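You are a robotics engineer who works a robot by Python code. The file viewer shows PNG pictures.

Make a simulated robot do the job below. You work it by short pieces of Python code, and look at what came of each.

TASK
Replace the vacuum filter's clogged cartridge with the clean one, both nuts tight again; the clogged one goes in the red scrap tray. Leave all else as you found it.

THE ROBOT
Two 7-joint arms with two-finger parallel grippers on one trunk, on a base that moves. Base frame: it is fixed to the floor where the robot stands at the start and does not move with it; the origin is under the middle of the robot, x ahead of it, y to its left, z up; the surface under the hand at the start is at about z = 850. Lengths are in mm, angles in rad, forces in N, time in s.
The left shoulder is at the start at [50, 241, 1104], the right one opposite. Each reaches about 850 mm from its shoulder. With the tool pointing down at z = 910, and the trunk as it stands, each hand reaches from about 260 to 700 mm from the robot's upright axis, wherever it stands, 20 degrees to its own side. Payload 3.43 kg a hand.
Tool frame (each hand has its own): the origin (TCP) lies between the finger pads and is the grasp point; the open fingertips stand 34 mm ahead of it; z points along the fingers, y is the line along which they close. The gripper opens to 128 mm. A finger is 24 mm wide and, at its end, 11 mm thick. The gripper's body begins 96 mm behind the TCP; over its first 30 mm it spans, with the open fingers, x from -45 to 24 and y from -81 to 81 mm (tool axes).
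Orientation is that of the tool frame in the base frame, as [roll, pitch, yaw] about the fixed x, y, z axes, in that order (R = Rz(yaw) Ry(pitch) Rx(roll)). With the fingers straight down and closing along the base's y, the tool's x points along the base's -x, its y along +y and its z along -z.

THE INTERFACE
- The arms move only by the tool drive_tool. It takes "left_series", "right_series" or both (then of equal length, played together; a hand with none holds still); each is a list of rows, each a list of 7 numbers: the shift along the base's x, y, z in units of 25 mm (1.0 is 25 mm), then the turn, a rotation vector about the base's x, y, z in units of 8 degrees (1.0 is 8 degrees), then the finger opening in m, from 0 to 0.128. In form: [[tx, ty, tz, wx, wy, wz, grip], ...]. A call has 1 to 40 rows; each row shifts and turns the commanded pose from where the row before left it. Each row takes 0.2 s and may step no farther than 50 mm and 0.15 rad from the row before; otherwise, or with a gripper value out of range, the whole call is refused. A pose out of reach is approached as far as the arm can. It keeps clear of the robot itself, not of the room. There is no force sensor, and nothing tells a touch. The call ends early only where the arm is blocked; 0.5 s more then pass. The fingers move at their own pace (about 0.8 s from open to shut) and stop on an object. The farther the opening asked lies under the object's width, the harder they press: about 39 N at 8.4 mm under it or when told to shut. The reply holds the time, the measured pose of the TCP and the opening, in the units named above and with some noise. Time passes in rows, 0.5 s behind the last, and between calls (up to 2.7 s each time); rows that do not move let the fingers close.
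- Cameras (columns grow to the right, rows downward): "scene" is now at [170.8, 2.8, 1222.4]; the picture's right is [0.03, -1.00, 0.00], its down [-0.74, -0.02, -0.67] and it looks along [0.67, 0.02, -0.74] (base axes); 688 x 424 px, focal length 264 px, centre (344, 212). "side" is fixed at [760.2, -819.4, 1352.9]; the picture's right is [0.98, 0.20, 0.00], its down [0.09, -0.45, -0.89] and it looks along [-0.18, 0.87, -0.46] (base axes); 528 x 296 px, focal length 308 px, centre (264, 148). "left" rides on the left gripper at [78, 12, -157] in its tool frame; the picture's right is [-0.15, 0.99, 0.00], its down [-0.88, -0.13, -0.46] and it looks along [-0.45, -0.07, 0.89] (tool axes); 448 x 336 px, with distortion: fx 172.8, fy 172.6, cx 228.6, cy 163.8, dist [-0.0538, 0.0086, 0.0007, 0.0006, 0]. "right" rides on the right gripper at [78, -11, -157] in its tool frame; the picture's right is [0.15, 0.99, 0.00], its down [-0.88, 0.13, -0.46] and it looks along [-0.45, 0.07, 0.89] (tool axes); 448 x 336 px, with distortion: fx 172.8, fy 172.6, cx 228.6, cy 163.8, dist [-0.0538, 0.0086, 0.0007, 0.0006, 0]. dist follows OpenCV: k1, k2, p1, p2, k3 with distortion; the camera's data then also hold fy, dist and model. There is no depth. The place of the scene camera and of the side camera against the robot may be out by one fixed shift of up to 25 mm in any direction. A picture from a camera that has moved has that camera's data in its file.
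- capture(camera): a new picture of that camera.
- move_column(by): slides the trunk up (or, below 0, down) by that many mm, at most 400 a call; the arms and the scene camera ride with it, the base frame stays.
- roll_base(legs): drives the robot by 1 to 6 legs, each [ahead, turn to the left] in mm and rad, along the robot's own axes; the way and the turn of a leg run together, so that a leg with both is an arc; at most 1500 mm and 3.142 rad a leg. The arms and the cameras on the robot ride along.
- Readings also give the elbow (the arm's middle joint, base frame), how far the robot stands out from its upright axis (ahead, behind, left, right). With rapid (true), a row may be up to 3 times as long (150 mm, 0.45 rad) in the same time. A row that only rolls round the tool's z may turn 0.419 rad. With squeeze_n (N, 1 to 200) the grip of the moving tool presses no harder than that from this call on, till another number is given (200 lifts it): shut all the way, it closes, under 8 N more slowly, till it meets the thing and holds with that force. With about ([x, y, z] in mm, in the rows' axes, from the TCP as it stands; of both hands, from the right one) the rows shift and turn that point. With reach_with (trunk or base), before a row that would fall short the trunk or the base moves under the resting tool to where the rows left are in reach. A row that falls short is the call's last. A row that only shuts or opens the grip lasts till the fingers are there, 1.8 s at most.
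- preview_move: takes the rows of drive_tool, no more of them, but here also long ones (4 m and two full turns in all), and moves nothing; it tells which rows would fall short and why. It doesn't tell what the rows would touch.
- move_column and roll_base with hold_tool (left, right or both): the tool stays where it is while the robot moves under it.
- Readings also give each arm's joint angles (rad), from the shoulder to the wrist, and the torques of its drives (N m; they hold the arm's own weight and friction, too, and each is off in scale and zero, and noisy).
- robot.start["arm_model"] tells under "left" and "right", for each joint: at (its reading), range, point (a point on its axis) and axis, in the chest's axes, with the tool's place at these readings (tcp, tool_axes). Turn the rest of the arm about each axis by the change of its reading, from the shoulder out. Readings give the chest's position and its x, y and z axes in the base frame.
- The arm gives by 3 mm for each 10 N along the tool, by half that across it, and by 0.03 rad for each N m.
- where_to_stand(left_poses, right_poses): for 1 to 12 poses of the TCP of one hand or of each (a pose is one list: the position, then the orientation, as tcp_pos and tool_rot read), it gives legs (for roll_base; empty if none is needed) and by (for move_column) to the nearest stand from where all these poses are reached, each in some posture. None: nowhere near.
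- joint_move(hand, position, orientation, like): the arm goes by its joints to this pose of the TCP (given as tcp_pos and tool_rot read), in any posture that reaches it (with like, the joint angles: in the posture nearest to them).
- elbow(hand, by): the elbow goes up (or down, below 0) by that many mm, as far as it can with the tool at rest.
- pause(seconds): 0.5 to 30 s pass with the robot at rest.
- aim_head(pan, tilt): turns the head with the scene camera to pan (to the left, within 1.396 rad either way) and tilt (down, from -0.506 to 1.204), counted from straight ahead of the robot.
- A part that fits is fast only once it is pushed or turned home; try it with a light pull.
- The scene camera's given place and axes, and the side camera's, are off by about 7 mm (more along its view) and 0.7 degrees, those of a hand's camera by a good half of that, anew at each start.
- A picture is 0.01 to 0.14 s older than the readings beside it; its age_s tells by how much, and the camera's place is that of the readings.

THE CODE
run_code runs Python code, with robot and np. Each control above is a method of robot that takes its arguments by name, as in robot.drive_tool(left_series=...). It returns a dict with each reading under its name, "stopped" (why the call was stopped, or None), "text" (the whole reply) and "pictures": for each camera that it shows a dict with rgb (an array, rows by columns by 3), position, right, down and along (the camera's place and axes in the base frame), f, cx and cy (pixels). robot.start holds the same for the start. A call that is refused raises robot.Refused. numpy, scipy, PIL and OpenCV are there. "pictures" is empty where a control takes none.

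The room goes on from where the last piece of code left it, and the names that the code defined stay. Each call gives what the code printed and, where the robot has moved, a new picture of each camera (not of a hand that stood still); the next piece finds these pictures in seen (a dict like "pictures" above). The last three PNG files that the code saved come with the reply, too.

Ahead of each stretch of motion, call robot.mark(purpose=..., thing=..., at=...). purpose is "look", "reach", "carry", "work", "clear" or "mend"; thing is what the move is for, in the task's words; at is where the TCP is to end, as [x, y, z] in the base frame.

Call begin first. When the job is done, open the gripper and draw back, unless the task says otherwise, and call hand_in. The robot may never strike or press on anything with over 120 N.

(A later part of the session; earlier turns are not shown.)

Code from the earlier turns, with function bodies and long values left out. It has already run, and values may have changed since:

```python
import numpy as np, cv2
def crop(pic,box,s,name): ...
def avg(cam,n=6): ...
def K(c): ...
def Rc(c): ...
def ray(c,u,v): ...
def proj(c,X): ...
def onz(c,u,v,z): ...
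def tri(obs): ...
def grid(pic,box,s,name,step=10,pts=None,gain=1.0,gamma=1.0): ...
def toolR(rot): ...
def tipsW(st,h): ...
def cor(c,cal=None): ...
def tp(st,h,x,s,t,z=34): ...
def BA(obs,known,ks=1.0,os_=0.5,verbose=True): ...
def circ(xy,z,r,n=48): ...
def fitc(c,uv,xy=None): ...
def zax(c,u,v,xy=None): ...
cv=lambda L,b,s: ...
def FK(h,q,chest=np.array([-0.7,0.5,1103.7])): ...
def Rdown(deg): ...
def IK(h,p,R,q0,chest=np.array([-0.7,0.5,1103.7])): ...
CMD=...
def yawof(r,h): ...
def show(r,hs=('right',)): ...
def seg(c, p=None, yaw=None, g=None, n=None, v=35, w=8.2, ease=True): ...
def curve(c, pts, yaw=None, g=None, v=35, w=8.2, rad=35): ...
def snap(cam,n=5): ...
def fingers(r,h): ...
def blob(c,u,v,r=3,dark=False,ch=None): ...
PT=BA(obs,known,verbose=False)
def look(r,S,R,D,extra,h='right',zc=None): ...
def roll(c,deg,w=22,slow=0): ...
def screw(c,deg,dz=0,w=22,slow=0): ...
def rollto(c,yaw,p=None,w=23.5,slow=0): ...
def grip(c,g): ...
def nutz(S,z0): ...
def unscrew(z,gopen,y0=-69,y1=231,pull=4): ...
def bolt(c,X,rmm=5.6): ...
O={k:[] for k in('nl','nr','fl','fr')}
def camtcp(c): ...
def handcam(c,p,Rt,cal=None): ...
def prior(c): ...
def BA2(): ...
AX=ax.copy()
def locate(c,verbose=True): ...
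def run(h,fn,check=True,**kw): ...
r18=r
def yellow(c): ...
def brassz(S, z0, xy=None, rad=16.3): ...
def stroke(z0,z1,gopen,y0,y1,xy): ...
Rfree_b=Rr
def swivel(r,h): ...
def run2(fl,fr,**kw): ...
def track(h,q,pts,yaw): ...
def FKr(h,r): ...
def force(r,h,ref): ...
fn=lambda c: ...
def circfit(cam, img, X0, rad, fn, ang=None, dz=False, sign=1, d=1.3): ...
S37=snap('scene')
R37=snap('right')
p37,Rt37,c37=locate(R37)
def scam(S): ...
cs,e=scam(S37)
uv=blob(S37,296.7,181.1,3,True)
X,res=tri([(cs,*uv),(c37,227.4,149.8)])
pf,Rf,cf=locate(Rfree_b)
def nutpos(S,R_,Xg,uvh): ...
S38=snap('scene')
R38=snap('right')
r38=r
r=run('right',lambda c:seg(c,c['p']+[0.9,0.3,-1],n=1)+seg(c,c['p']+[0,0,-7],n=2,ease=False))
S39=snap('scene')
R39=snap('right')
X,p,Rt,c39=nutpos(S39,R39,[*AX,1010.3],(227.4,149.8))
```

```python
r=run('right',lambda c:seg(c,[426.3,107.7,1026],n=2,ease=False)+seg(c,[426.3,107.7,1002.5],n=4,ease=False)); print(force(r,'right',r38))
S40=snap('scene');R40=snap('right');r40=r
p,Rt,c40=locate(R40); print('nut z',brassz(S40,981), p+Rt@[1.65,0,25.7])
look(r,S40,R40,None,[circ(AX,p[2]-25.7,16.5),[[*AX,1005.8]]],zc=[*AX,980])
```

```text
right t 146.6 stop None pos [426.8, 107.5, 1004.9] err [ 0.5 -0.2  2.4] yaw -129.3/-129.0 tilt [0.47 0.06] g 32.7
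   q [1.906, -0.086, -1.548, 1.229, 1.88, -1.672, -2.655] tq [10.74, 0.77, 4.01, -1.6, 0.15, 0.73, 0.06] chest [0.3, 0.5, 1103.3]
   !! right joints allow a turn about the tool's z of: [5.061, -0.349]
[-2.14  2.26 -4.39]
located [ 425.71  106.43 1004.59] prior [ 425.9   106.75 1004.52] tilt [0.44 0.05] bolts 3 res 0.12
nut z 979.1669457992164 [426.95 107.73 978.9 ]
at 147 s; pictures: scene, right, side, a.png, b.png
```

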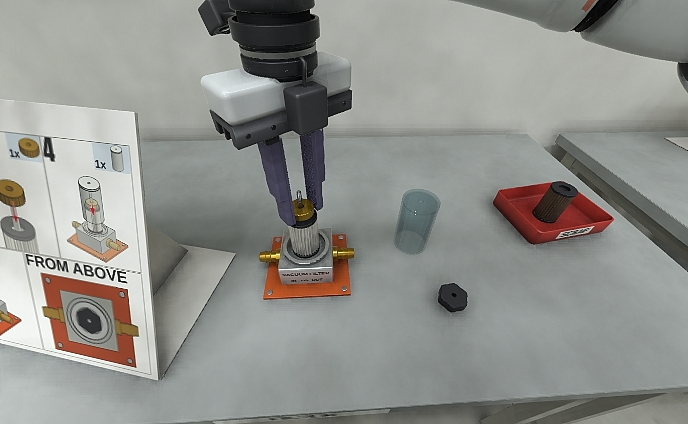

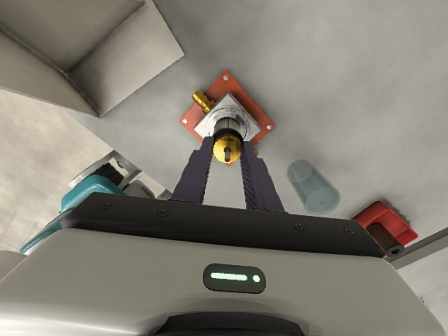

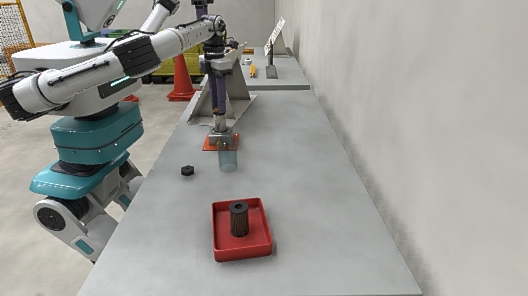

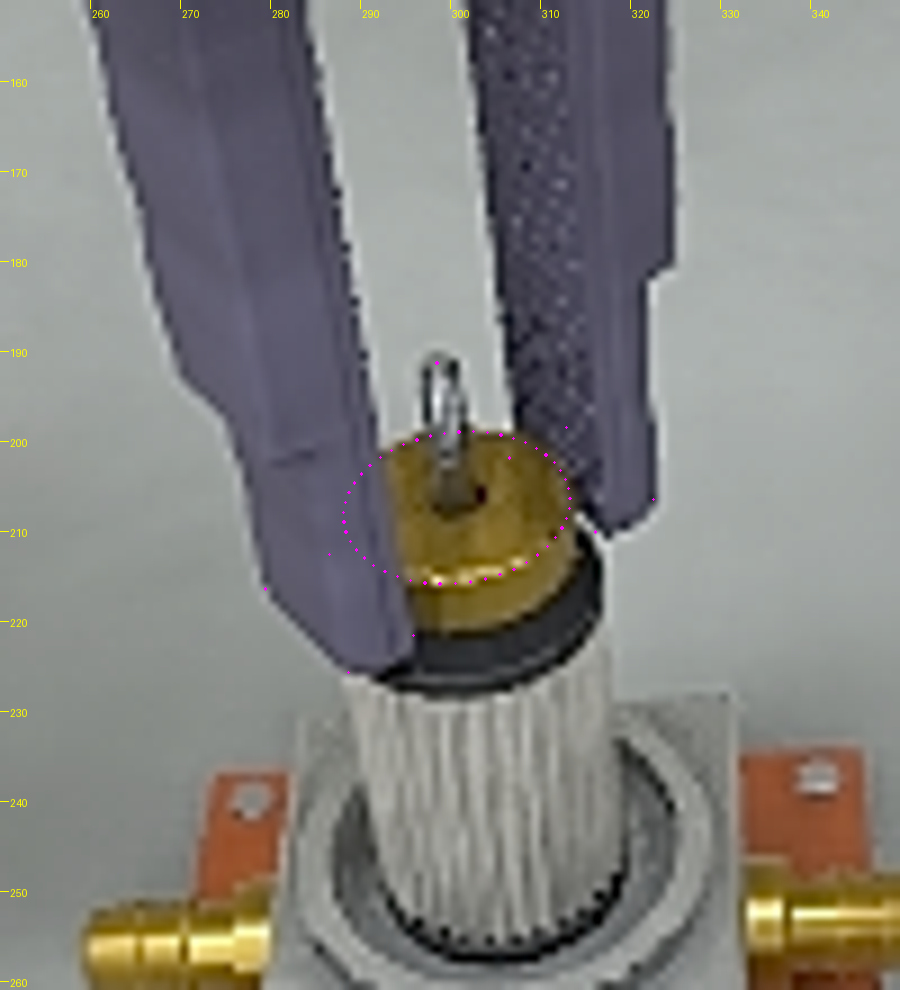

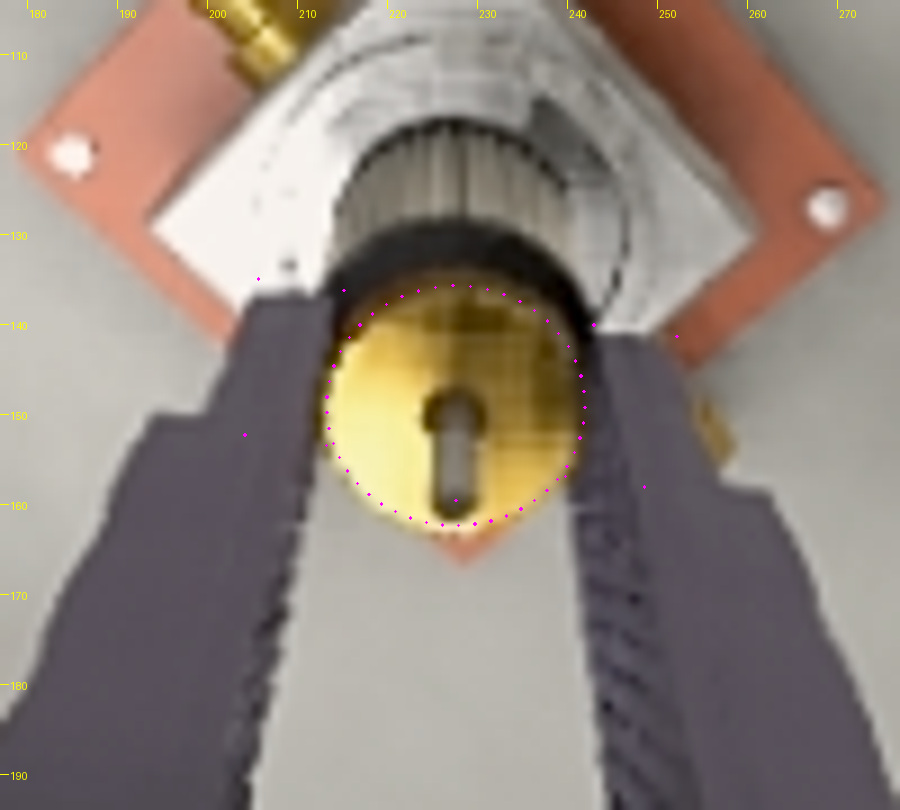

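```python
def turn_about(c,yaw,axis,z,offx=0.0,w=22,slow=0):
    # roll to yaw so that a point offx along the tool's x stays on the axis
    y0=c['yaw'];p0=c['p'].copy(); deg=yaw-y0; rows=roll(c,deg,w,slow); a=y0; prev=p0
    tgt=lambda a,t: np.r_[np.array(axis)-(Rdown(a)@[offx,0,0])[:2],p0[2]+(z-p0[2])*t]
    e0=p0-tgt(y0,0)
    for q in rows:
        a+=q[5]*8; t=(a-y0)/deg; n=tgt(a,t)+e0*max(0,1-4*t); q[0:3]=[float(x) for x in (n-prev)/25]; prev=n
    c['p']=prev; return rows
AC=np.array([427.2,108.2])   # commanded xy that puts the TCP on the rod
robot.mark(purpose="work",thing="brass nut",at=[426.8,107.5,1003])
r=run('right',lambda c:turn_about(c,-79,AC,1000.5,1.65,slow=3)); print(force(r,'right',r18))
r=run('right',lambda c:grip(c,0.046)+rollto(c,231,[*AC,1003.5]))
S41=snap('scene');R41=snap('right');p,Rt,c41=locate(R41); print('nut z',brassz(S41,978))
look(r,S41,R41,None,[circ(AX,978,16.5),[[*AX,1005.8]]],zc=[*AX,980])
```

```text
right t 150.2 stop None pos [428.2, 105.7, 1003.9] err [ 0.69 -0.88  3.4 ] yaw -78.7/-79.0 tilt [0.25 0.11] g 33.0
   q [2.231, -0.155, -2.012, 1.225, 2.382, -1.374, 2.557] tq [10.58, 4.66, 2.19, -3.75, -0.09, -0.37, 0.1] chest [1.0, 1.0, 1103.8]
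   !! right joints allow a turn about the tool's z of: [0.524, -5.76]
[-0.76 -1.63 -3.44]
right t 153.8 stop None pos [427.8, 106.5, 1005.3] err [ 0.6 -1.7  1.8] yaw -128.9/-129.0 tilt [0.06 0.02] g 45.8
   q [1.829, -0.096, -1.445, 1.213, 1.78, -1.751, -2.653] tq [12.51, 1.35, 4.78, -1.76, -0.26, 0.28, 0.07] chest [-1.2, 0.9, 1102.9]
   !! right joints allow a turn about the tool's z of: [5.934, -0.349]
located [ 426.81  106.35 1004.47] prior [ 427.33  106.58 1004.19] tilt [0.04 0.04] bolts 3 res 0.28
nut z 978.2259107013023
at 154 s; pictures: scene, right, side, a.png, b.png
```

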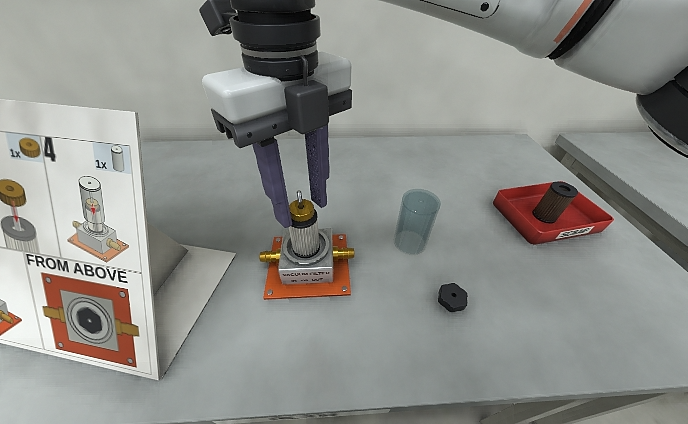

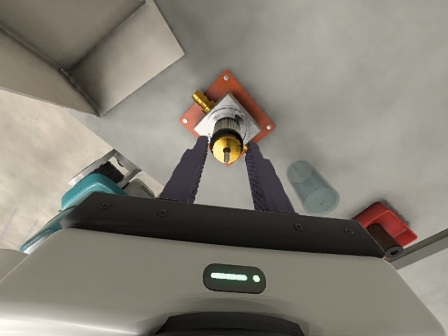

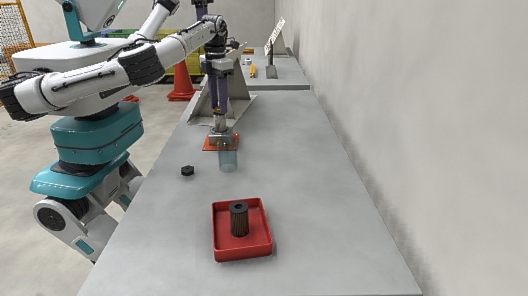

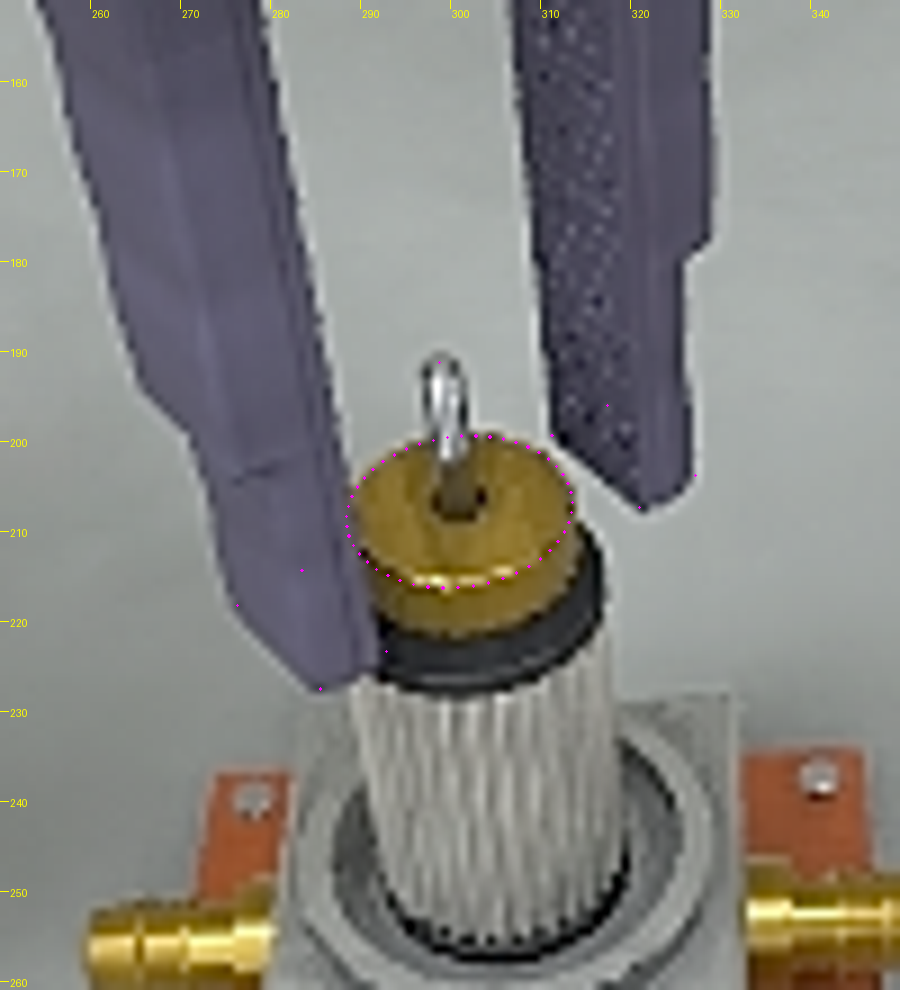

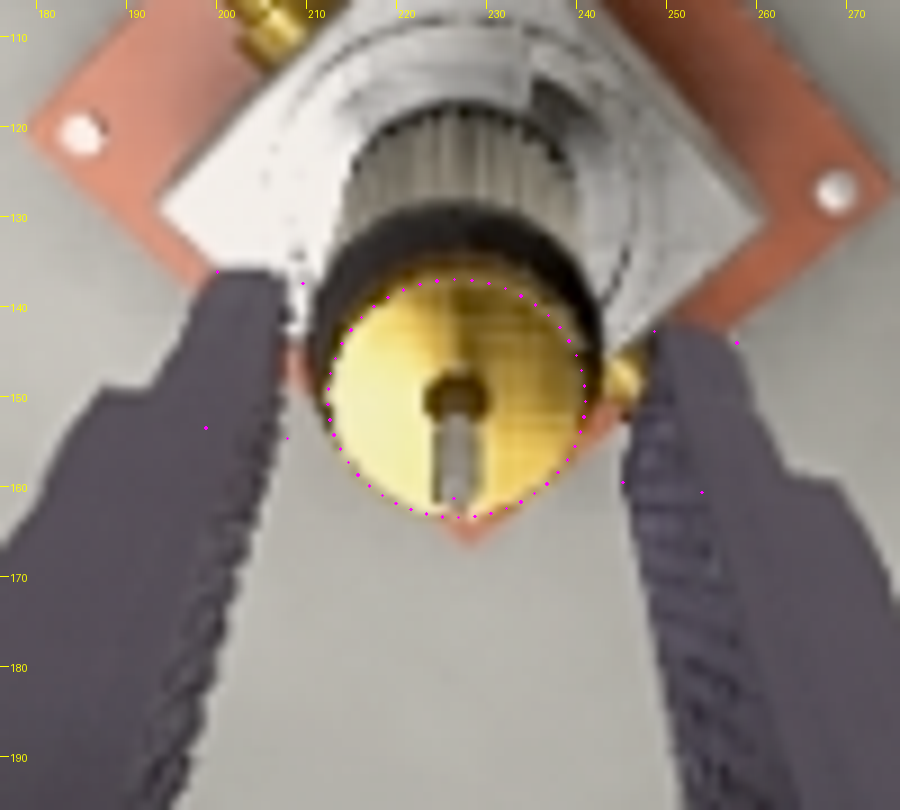

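```python
AC=np.array([427.0,108.4]); totb=310; zb=978.2
for i in range(2):
    z0=CMD['right']['p'][2]
    r=run('right',lambda c:grip(c,0.0)+rollto(c,-79,[*AC,z0-1.6])); totb+=310
    if r['stopped'] or abs(r['right_joint torques'][6])>0.25: print('tight?'); break
    r=run('right',lambda c:grip(c,0.046)+rollto(c,231,[*AC,z0-1.1]))
    S=snap('scene');Rr=snap('right');p,Rt,cc=locate(Rr); zb=brassz(S,zb-1); print('total',totb,'nut z',zb)
look(r,S,Rr,None,[circ(AX,zb,16.5),[[*AX,1005.8]]],zc=[*AX,980])
```

```text
right t 157.7 stop None pos [428.3, 106.4, 1002.3] err [ 1.3 -2.   0.4] yaw -79.2/-79.0 tilt [0.09 0.02] g 32.0
   q [2.215, -0.15, -1.993, 1.225, 2.358, -1.382, 2.573] tq [12.07, 4.53, 2.31, -3.98, -0.21, -0.49, 0.07] chest [0.0, -0.0, 1104.6]
   !! right joints allow a turn about the tool's z of: [0.524, -5.76]
right t 161.6 stop None pos [427.9, 106.3, 1003.9] err [ 0.9 -2.1  1.5] yaw -128.9/-129.0 tilt [-0.   -0.15] g 46.3
   q [1.826, -0.093, -1.459, 1.22, 1.782, -1.74, -2.649] tq [13.08, 1.25, 5.06, -1.77, -0.26, 0.21, -0.02] chest [0.3, -1.6, 1105.3]
   !! right joints allow a turn about the tool's z of: [5.934, -0.349]
located [ 426.79  105.88 1003.7 ] prior [ 427.05  105.39 1003.86] tilt [ 0.02 -0.17] bolts 3 res 0.14
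total 620 nut z 977.1535428698348
right t 165.8 stop None pos [427.9, 106.5, 1001.1] err [ 0.9 -1.9  0.3] yaw -79.2/-79.0 tilt [0.26 0.05] g 32.9
   q [2.201, -0.145, -1.976, 1.229, 2.334, -1.391, 2.588] tq [11.14, 3.26, 2.84, -3.2, 0.3, 0.0, 0.08] chest [-0.5, -0.2, 1104.8]
   !! right joints allow a turn about the tool's z of: [0.524, -5.76]
right t 169.7 stop None pos [427.7, 107.1, 1000.1] err [ 0.7 -1.3 -1.2] yaw -128.8/-129.0 tilt [ 0.15 -0.05] g 46.1
   q [1.808, -0.093, -1.447, 1.229, 1.761, -1.745, -2.644] tq [13.05, 2.08, 5.05, -1.3, -0.13, 0.25, -0.01] chest [0.7, -0.5, 1106.1]
   !! right joints allow a turn about the tool's z of: [5.934, -0.349]
located [426.21 106.11 999.87] prior [426.39 106.9  999.61] tilt [ 0.11 -0.08] bolts 3 res 0.21
total 930 nut z 976.1106858441165
at 170 s; pictures: scene, right, side, a.png, b.png
```

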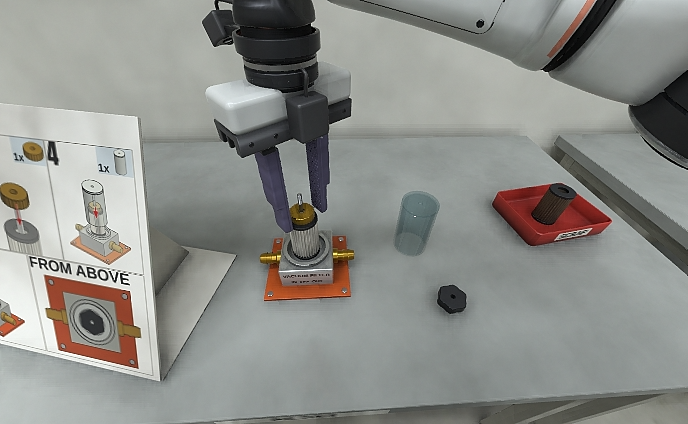

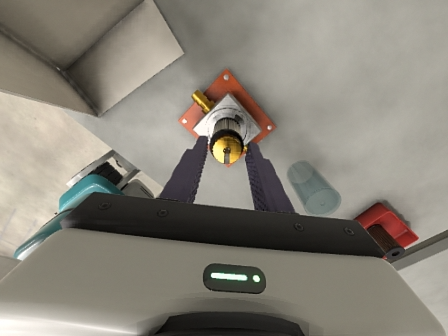

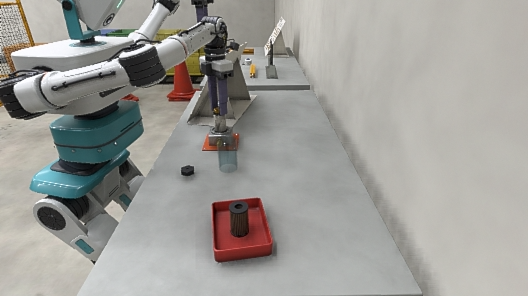

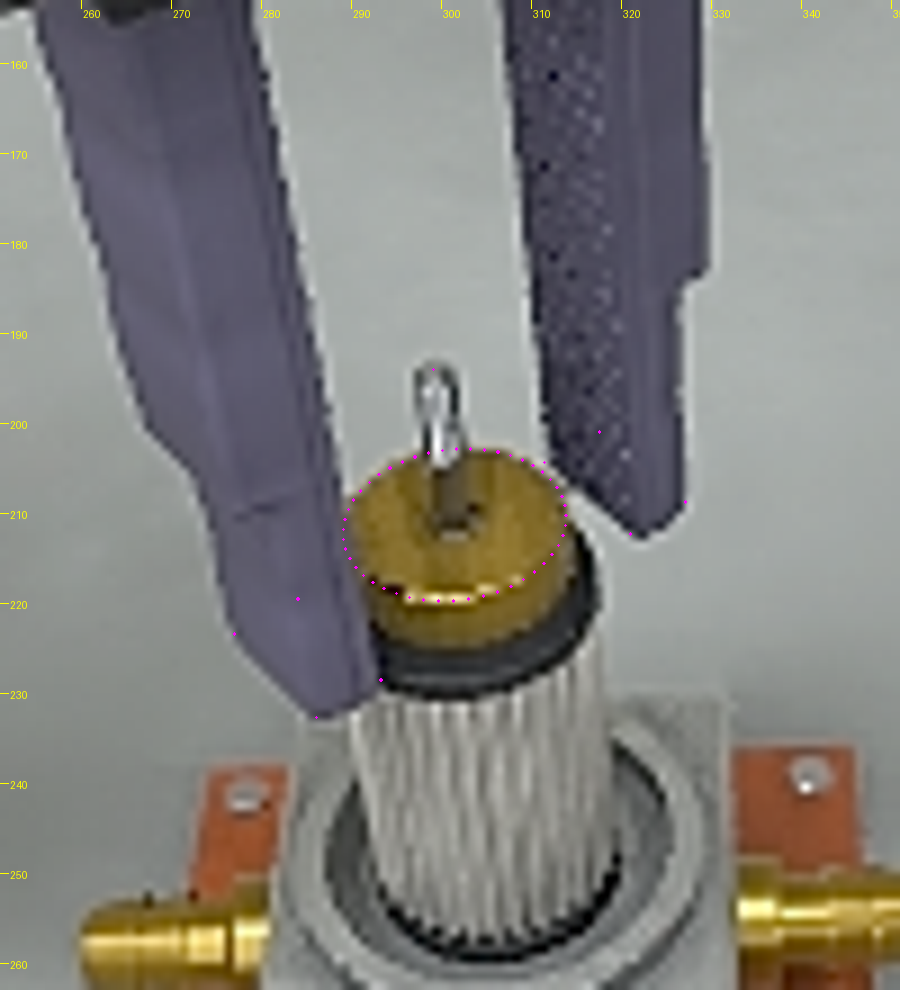

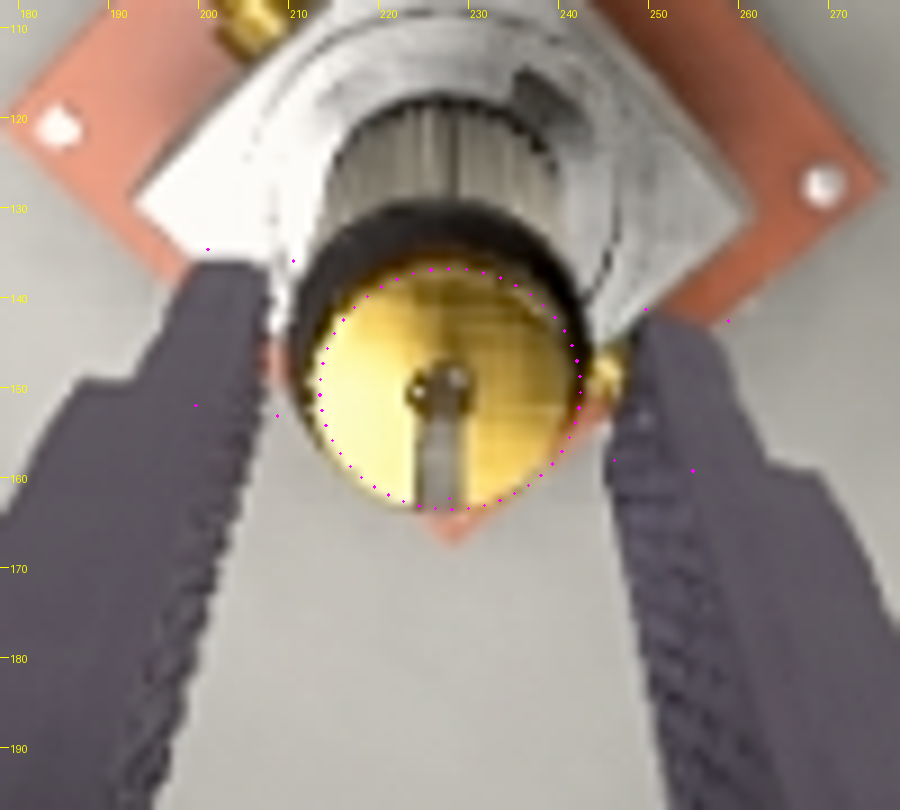

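```python
r=run('right',lambda c:seg(c,[427.0,109.0,1002.6],n=1)+grip(c,0.0)+rollto(c,-79,[427.0,109.0,1001.0])); totb+=310
if not(r['stopped'] or abs(r['right_joint torques'][6])>0.25):
    r=run('right',lambda c:grip(c,0.046)+rollto(c,231,[427.0,109.0,1001.8]))
S=snap('scene');Rr=snap('right');p,Rt,cc=locate(Rr); zb=brassz(S,zb-1); print('total',totb,'nut z',zb)
look(r,S,Rr,None,[circ(AX,zb,16.5),[[*AX,1005.8]]],zc=[*AX,980])
```

```text
right t 173.9 stop None pos [428.2, 105.1, 1001.4] err [ 1.2 -3.9  0.4] yaw -79.3/-79.0 tilt [ 0.23 -0.13] g 33.0
   q [2.197, -0.148, -1.976, 1.225, 2.332, -1.391, 2.592] tq [11.98, 3.21, 4.56, -4.04, 0.62, 0.84, 0.09] chest [0.3, 0.2, 1106.4]
   !! right joints allow a turn about the tool's z of: [0.524, -5.76]
right t 177.8 stop None pos [426.8, 107.2, 1002.0] err [-0.2 -1.8  0.2] yaw -128.7/-129.0 tilt [-0.06 -0.02] g 45.7
   q [1.81, -0.096, -1.436, 1.22, 1.761, -1.754, -2.648] tq [12.53, 1.63, 4.76, -1.35, -0.22, 0.32, 0.0] chest [0.1, 0.4, 1106.3]
   !! right joints allow a turn about the tool's z of: [5.934, -0.349]
located [ 426.01  106.93 1002.36] prior [ 426.28  106.23 1002.33] tilt [-0.02  0.02] bolts 3 res 0.19
total 1240 nut z 975.0158311844108
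at 178 s; pictures: scene, side, a.png, b.png
```

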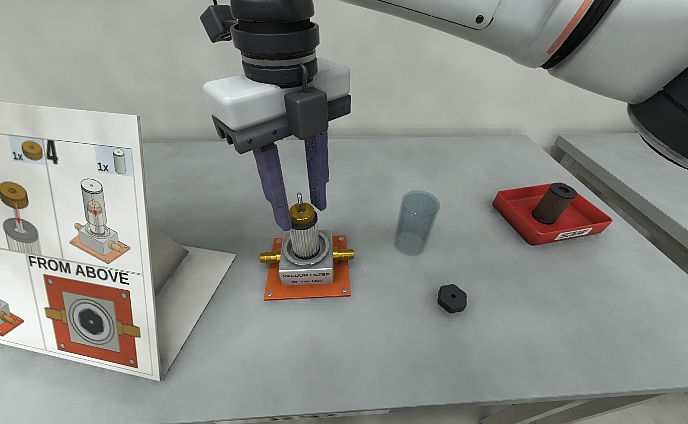

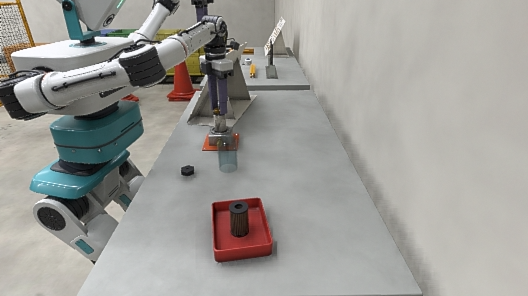

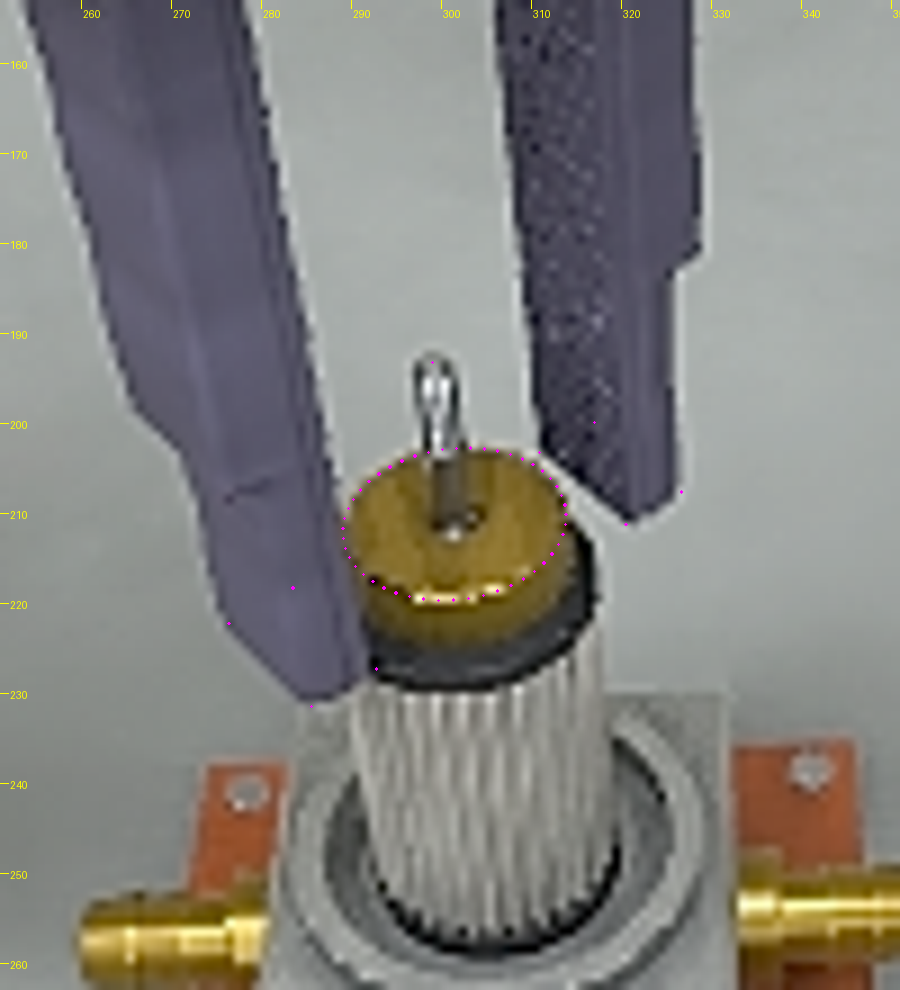

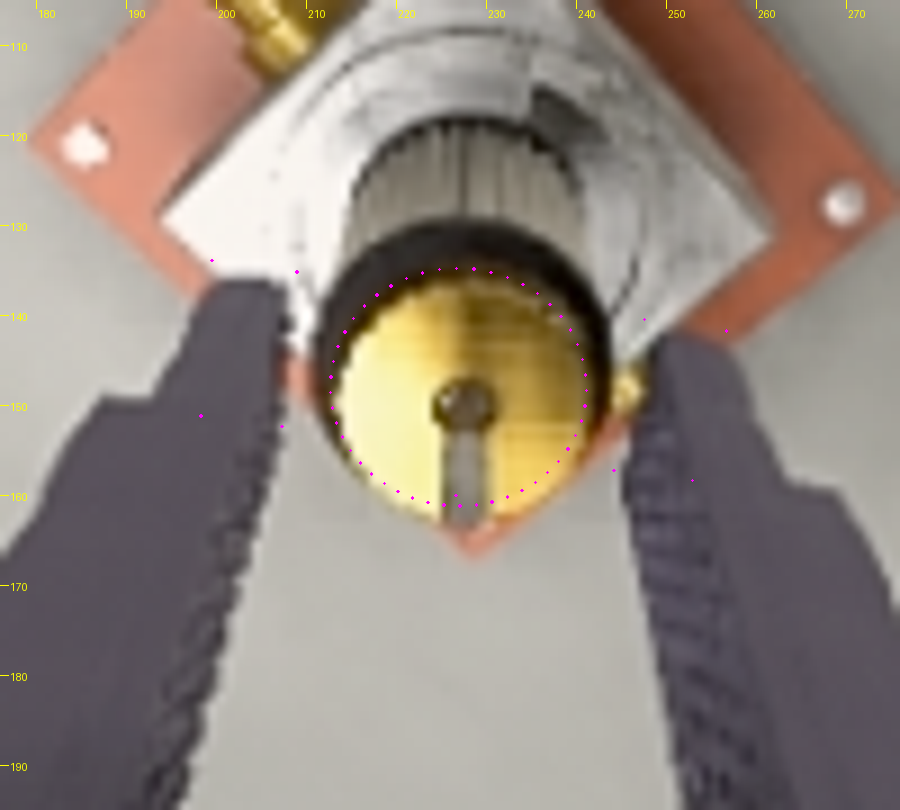

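```python
def lag(r,h='right'): return (yawof(r,h)-CMD[h]['yaw']+180)%360-180
r=run('right',lambda c:grip(c,0.0)+rollto(c,171,[427.0,108.4,1001.4],w=20))
while abs(r['right_joint torques'][6])<0.3 and not r['stopped'] and CMD['right']['yaw']>-50:
    r=run('right',lambda c:roll(c,-30,w=15)); print('LAG',lag(r),'T7',r['right_joint torques'][6])
S=snap('scene');Rr=snap('right'); print(brassz(S,974.7))
look(r,S,Rr,None,[circ(AX,974.7,16.5),[[*AX,1005.8]]],zc=[*AX,980])
```

```text
right t 179.4 stop None pos [427.3, 107.4, 1002.3] err [ 0.3 -1.   0.9] yaw 171.1/171.0 tilt [0.06 0.02] g 32.2
   q [1.857, -0.091, -1.499, 1.222, 1.826, -1.707, -1.607] tq [13.66, 3.41, 4.8, -2.25, -0.3, -0.29, 0.07] chest [0.4, 1.3, 1102.9]
   !! right joints allow a turn about the tool's z of: [4.887, -1.396]
right t 180.2 stop None pos [427.4, 107.6, 1002.2] err [ 0.4 -0.8  0.8] yaw 140.8/141.0 tilt [-0.07  0.1 ] g 32.2
   q [1.887, -0.087, -1.539, 1.222, 1.868, -1.676, -1.087] tq [12.97, 3.64, 4.06, -1.91, -0.24, -0.68, 0.08] chest [0.4, 1.4, 1102.6]
   !! right joints allow a turn about the tool's z of: [4.363, -1.92]
LAG -0.24767687952288497 T7 0.08
right t 181.0 stop None pos [427.6, 107.7, 1002.1] err [ 0.6 -0.7  0.7] yaw 110.7/111.0 tilt [-0.01  0.12] g 32.2
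   q [1.906, -0.087, -1.573, 1.225, 1.897, -1.649, -0.571] tq [13.74, 3.33, 4.72, -2.58, -0.2, -0.33, 0.1] chest [0.6, 0.4, 1105.4]
   !! right joints allow a turn about the tool's z of: [3.84, -2.443]
LAG -0.2706653443780169 T7 0.1
right t 181.8 stop None pos [427.8, 107.8, 1002.0] err [ 0.8 -0.6  0.6] yaw 80.7/81.0 tilt [0.18 0.2 ] g 32.2
   q [1.95, -0.089, -1.623, 1.223, 1.951, -1.616, -0.061] tq [13.89, 3.06, 4.44, -2.33, -0.1, -0.6, 0.1] chest [1.0, -0.2, 1103.6]
   !! right joints allow a turn about the tool's z of: [3.316, -2.967]
LAG -0.29418008835222054 T7 0.1
right t 182.6 stop None pos [427.2, 106.8, 1001.5] err [ 0.2 -1.6  0.1] yaw 51.0/51.0 tilt [0.08 0.15] g 32.2
   q [1.981, -0.089, -1.672, 1.227, 2.0, -1.58, 0.447] tq [13.65, 3.9, 4.12, -3.27, 0.05, -1.08, 0.06] chest [0.0, 1.2, 1105.1]
   !! right joints allow a turn about the tool's z of: [2.793, -3.491]
LAG -0.029993593954031894 T7 0.06
right t 183.4 stop None pos [426.9, 106.3, 1001.4] err [-0.1 -2.1  0. ] yaw 20.9/21.0 tilt [0.17 0.35] g 32.2
   q [2.019, -0.091, -1.724, 1.23, 2.054, -1.541, 0.953] tq [13.46, 4.44, 4.13, -3.23, -0.01, -0.55, 0.36] chest [0.1, 1.0, 1105.0]
   !! right joints allow a turn about the tool's z of: [2.269, -4.014]
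LAG -0.05176822621103838 T7 0.36
974.1152611640581
at 183 s; pictures: scene, right, side, a.png, b.png
```

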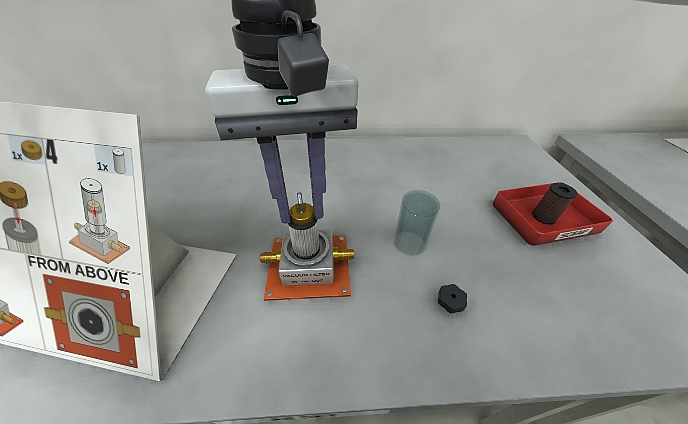

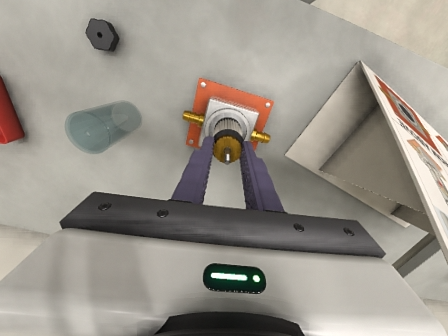

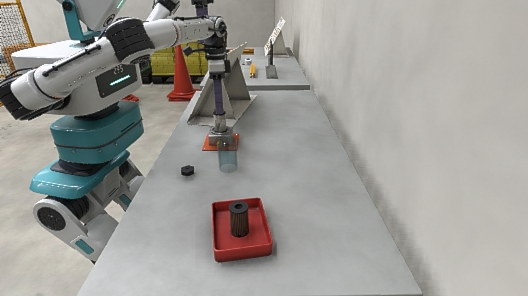

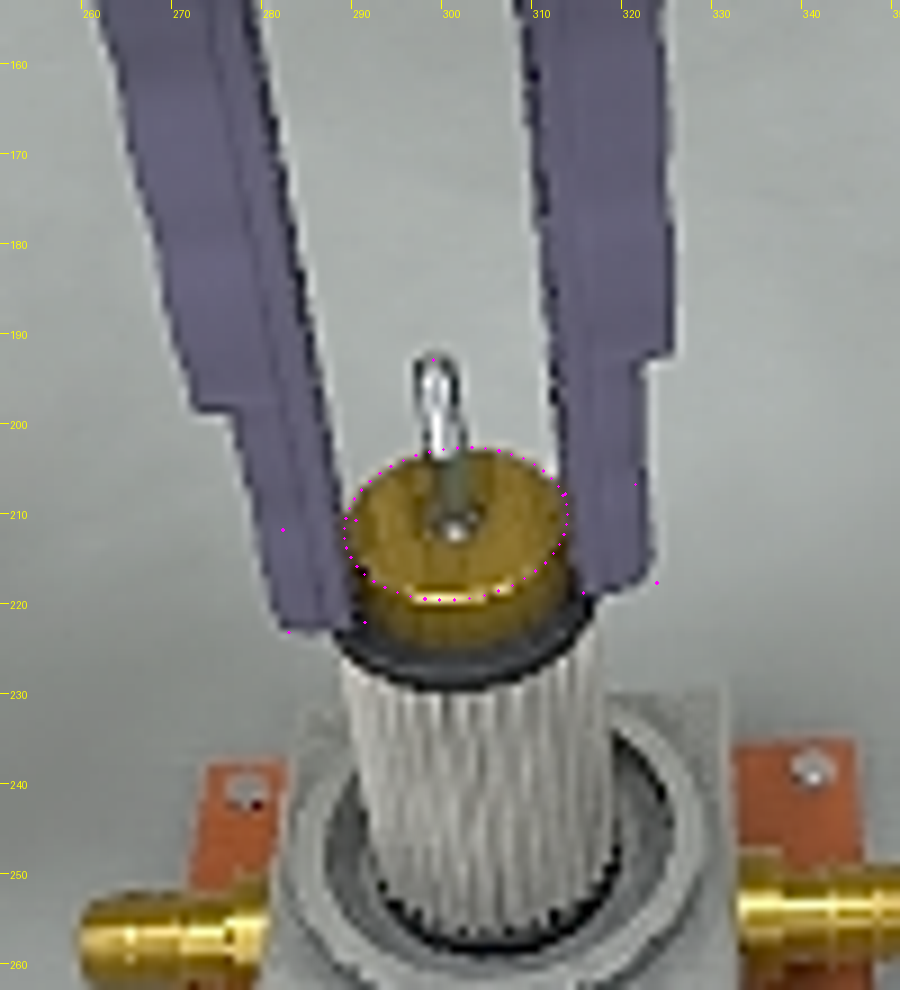

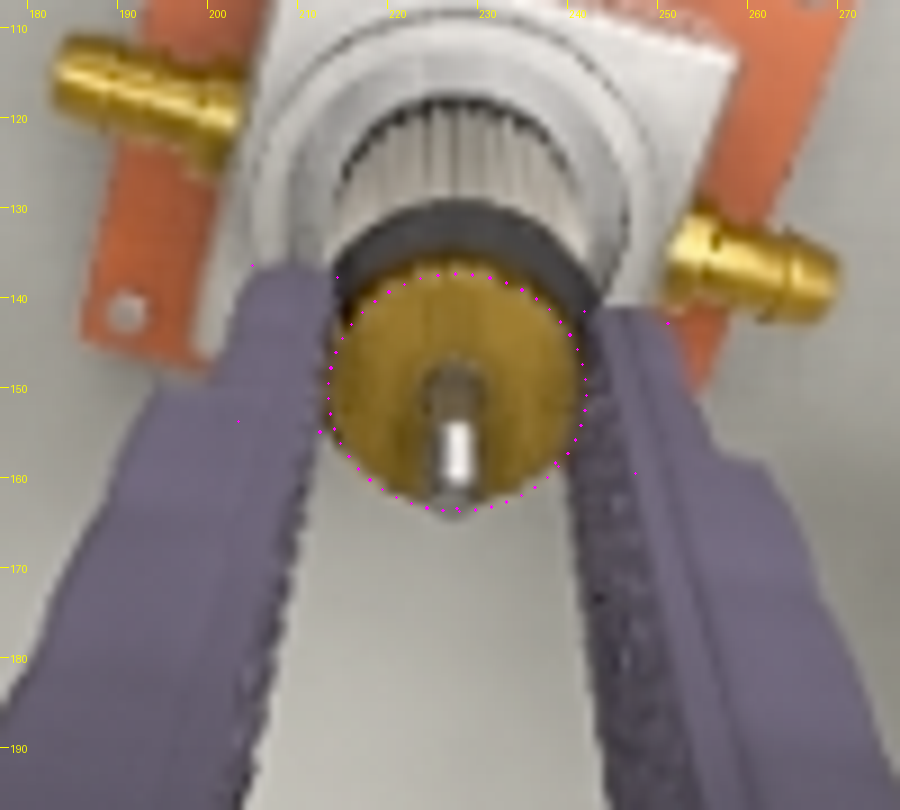

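```python
T=[r['right_joint torques'][6]]
for i in range(3):
    r=run('right',lambda c:roll(c,-8,w=4)); T.append(r['right_joint torques'][6]); print('LAG',lag(r),'T7',T[-1])
    if r['stopped'] or T[-1]>0.95 or T[-1]<T[-2]+0.03: break
S=snap('scene');Rr=snap('right'); print(T,brassz(S,974.7))
look(r,S,Rr,None,[circ(AX,974.7,16.5),[[*AX,1005.8]]],zc=[*AX,980])
```

```text
right t 184.2 stop None pos [426.9, 107.6, 1001.4] err [-0.1 -0.8  0. ] yaw 13.8/13.0 tilt [0.03 0.1 ] g 32.2
   q [2.033, -0.098, -1.747, 1.227, 2.077, -1.531, 1.072] tq [13.43, 5.17, 3.89, -3.84, -0.28, -0.3, 0.6] chest [0.1, 0.7, 1104.9]
   !! right joints allow a turn about the tool's z of: [2.094, -4.189]
LAG 0.8423306644521347 T7 0.6
right t 185.0 stop None pos [425.9, 107.3, 1002.0] err [-1.1 -1.1  0.6] yaw 5.7/5.0 tilt [-0.1   0.43] g 32.7
   q [2.04, -0.096, -1.754, 1.232, 2.089, -1.522, 1.21] tq [13.77, 4.66, 3.57, -4.34, -0.37, -0.43, 0.52] chest [0.2, 0.7, 1104.8]
   !! right joints allow a turn about the tool's z of: [1.92, -4.189]
LAG 0.7058036859103822 T7 0.52
[0.36, 0.6, 0.52] 974.175902762704
at 185 s; pictures: scene, right, side, a.png, b.png
```

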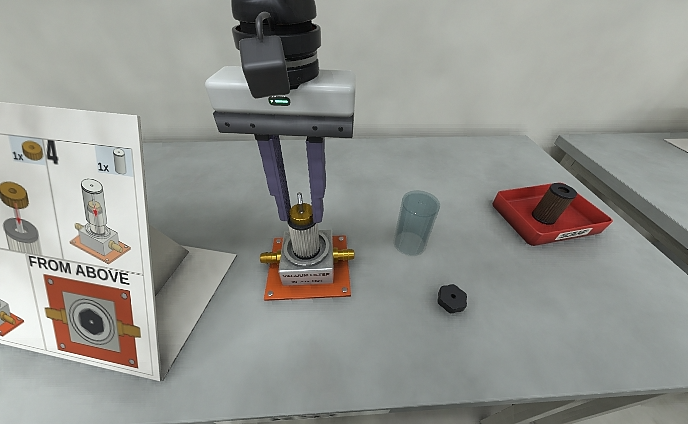

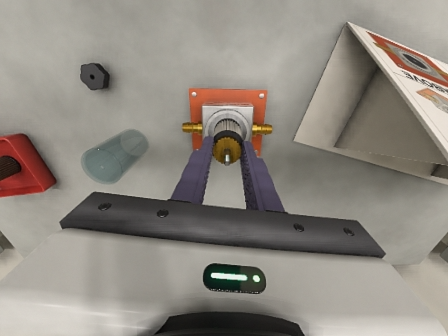

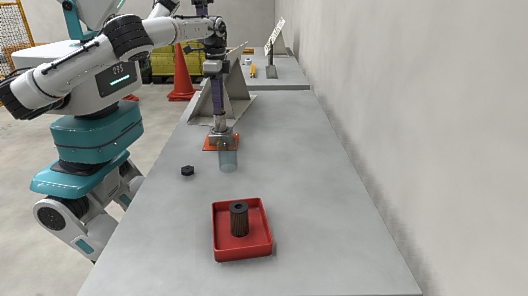

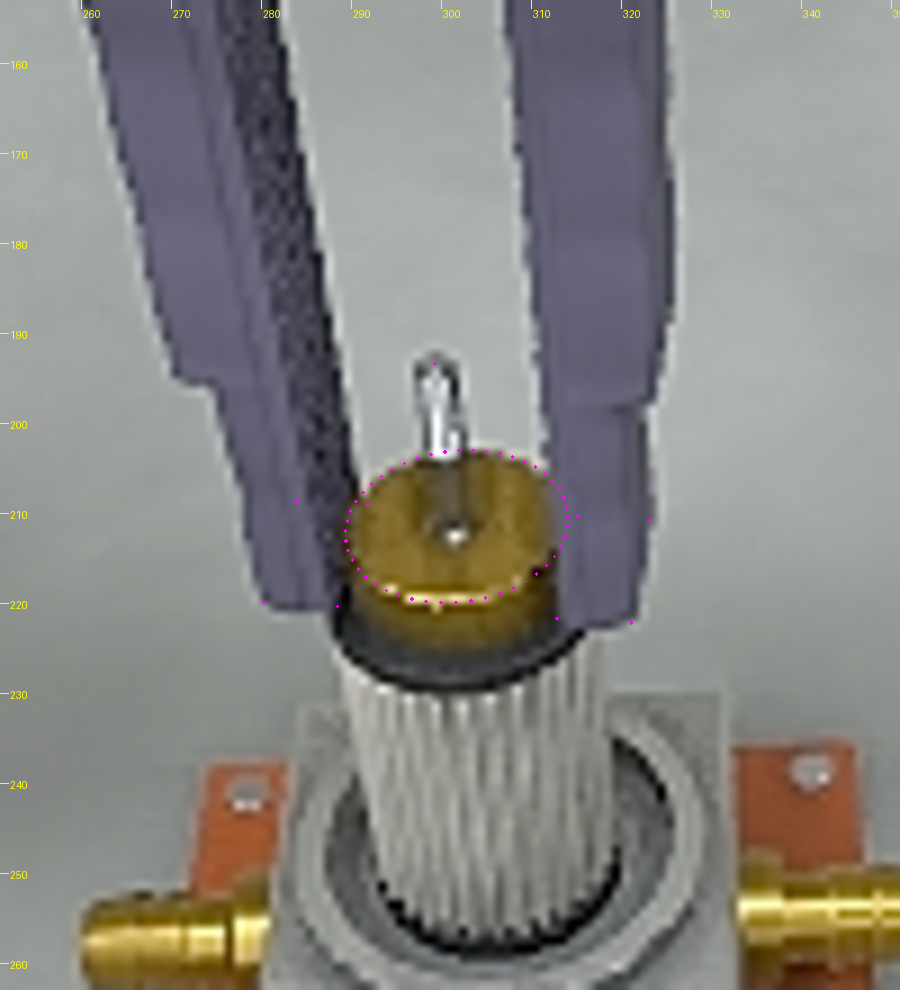

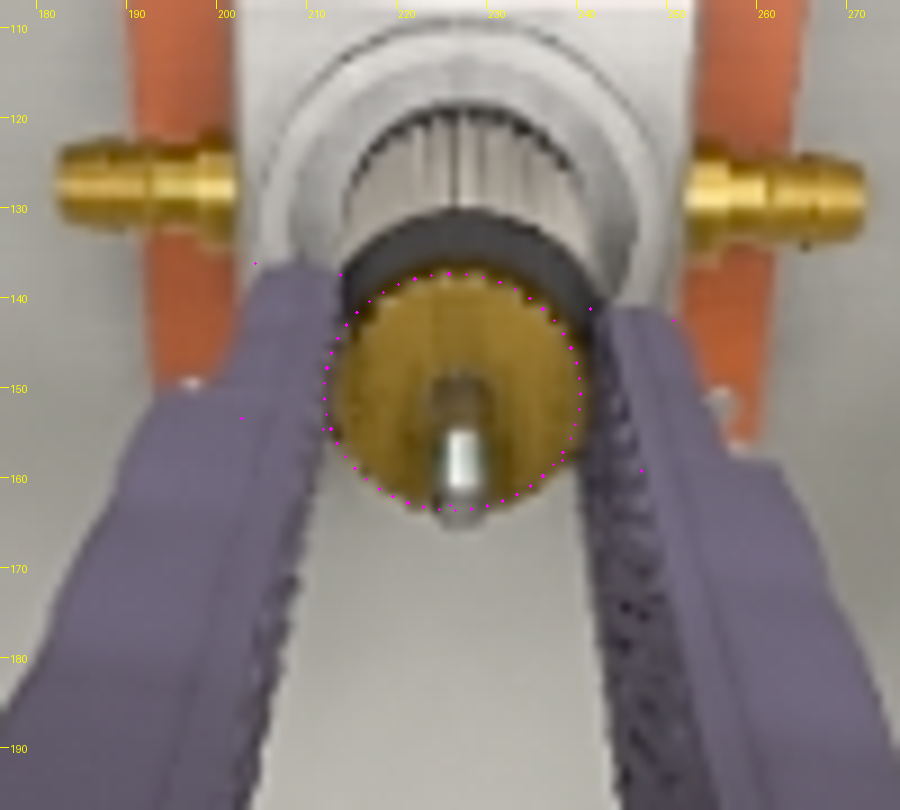

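```python
Ra=Rr
r=run('right',lambda c:roll(c,-16,w=6)); print('LAG',lag(r),'T7',r['right_joint torques'][6])
S=snap('scene',8);Rr=snap('right',8); print(brassz(S,974.7),blob(Ra,227,151,4,True),blob(Rr,227,151,4,True))
look(r,S,Rr,None,[circ(AX,974.7,16.5),[[*AX,1005.8]]],zc=[*AX,980])
```

```text
right t 185.9 stop None pos [426.4, 107.6, 1002.5] err [-0.6 -0.8  1.1] yaw -11.3/-11.0 tilt [-0.16  0.36] g 32.5
   q [2.07, -0.101, -1.792, 1.229, 2.133, -1.497, 1.487] tq [13.44, 4.86, 3.67, -3.9, -0.38, -0.32, 0.07] chest [0.3, 0.7, 1104.6]
   !! right joints allow a turn about the tool's z of: [1.745, -4.538]
LAG -0.2652110857057437 T7 0.07
974.3239380396476 (228.03584403003148, 151.42655606684426) (227.68568232662193, 151.12477120195243)
at 186 s; pictures: scene, right, side, a.png, b.png
```

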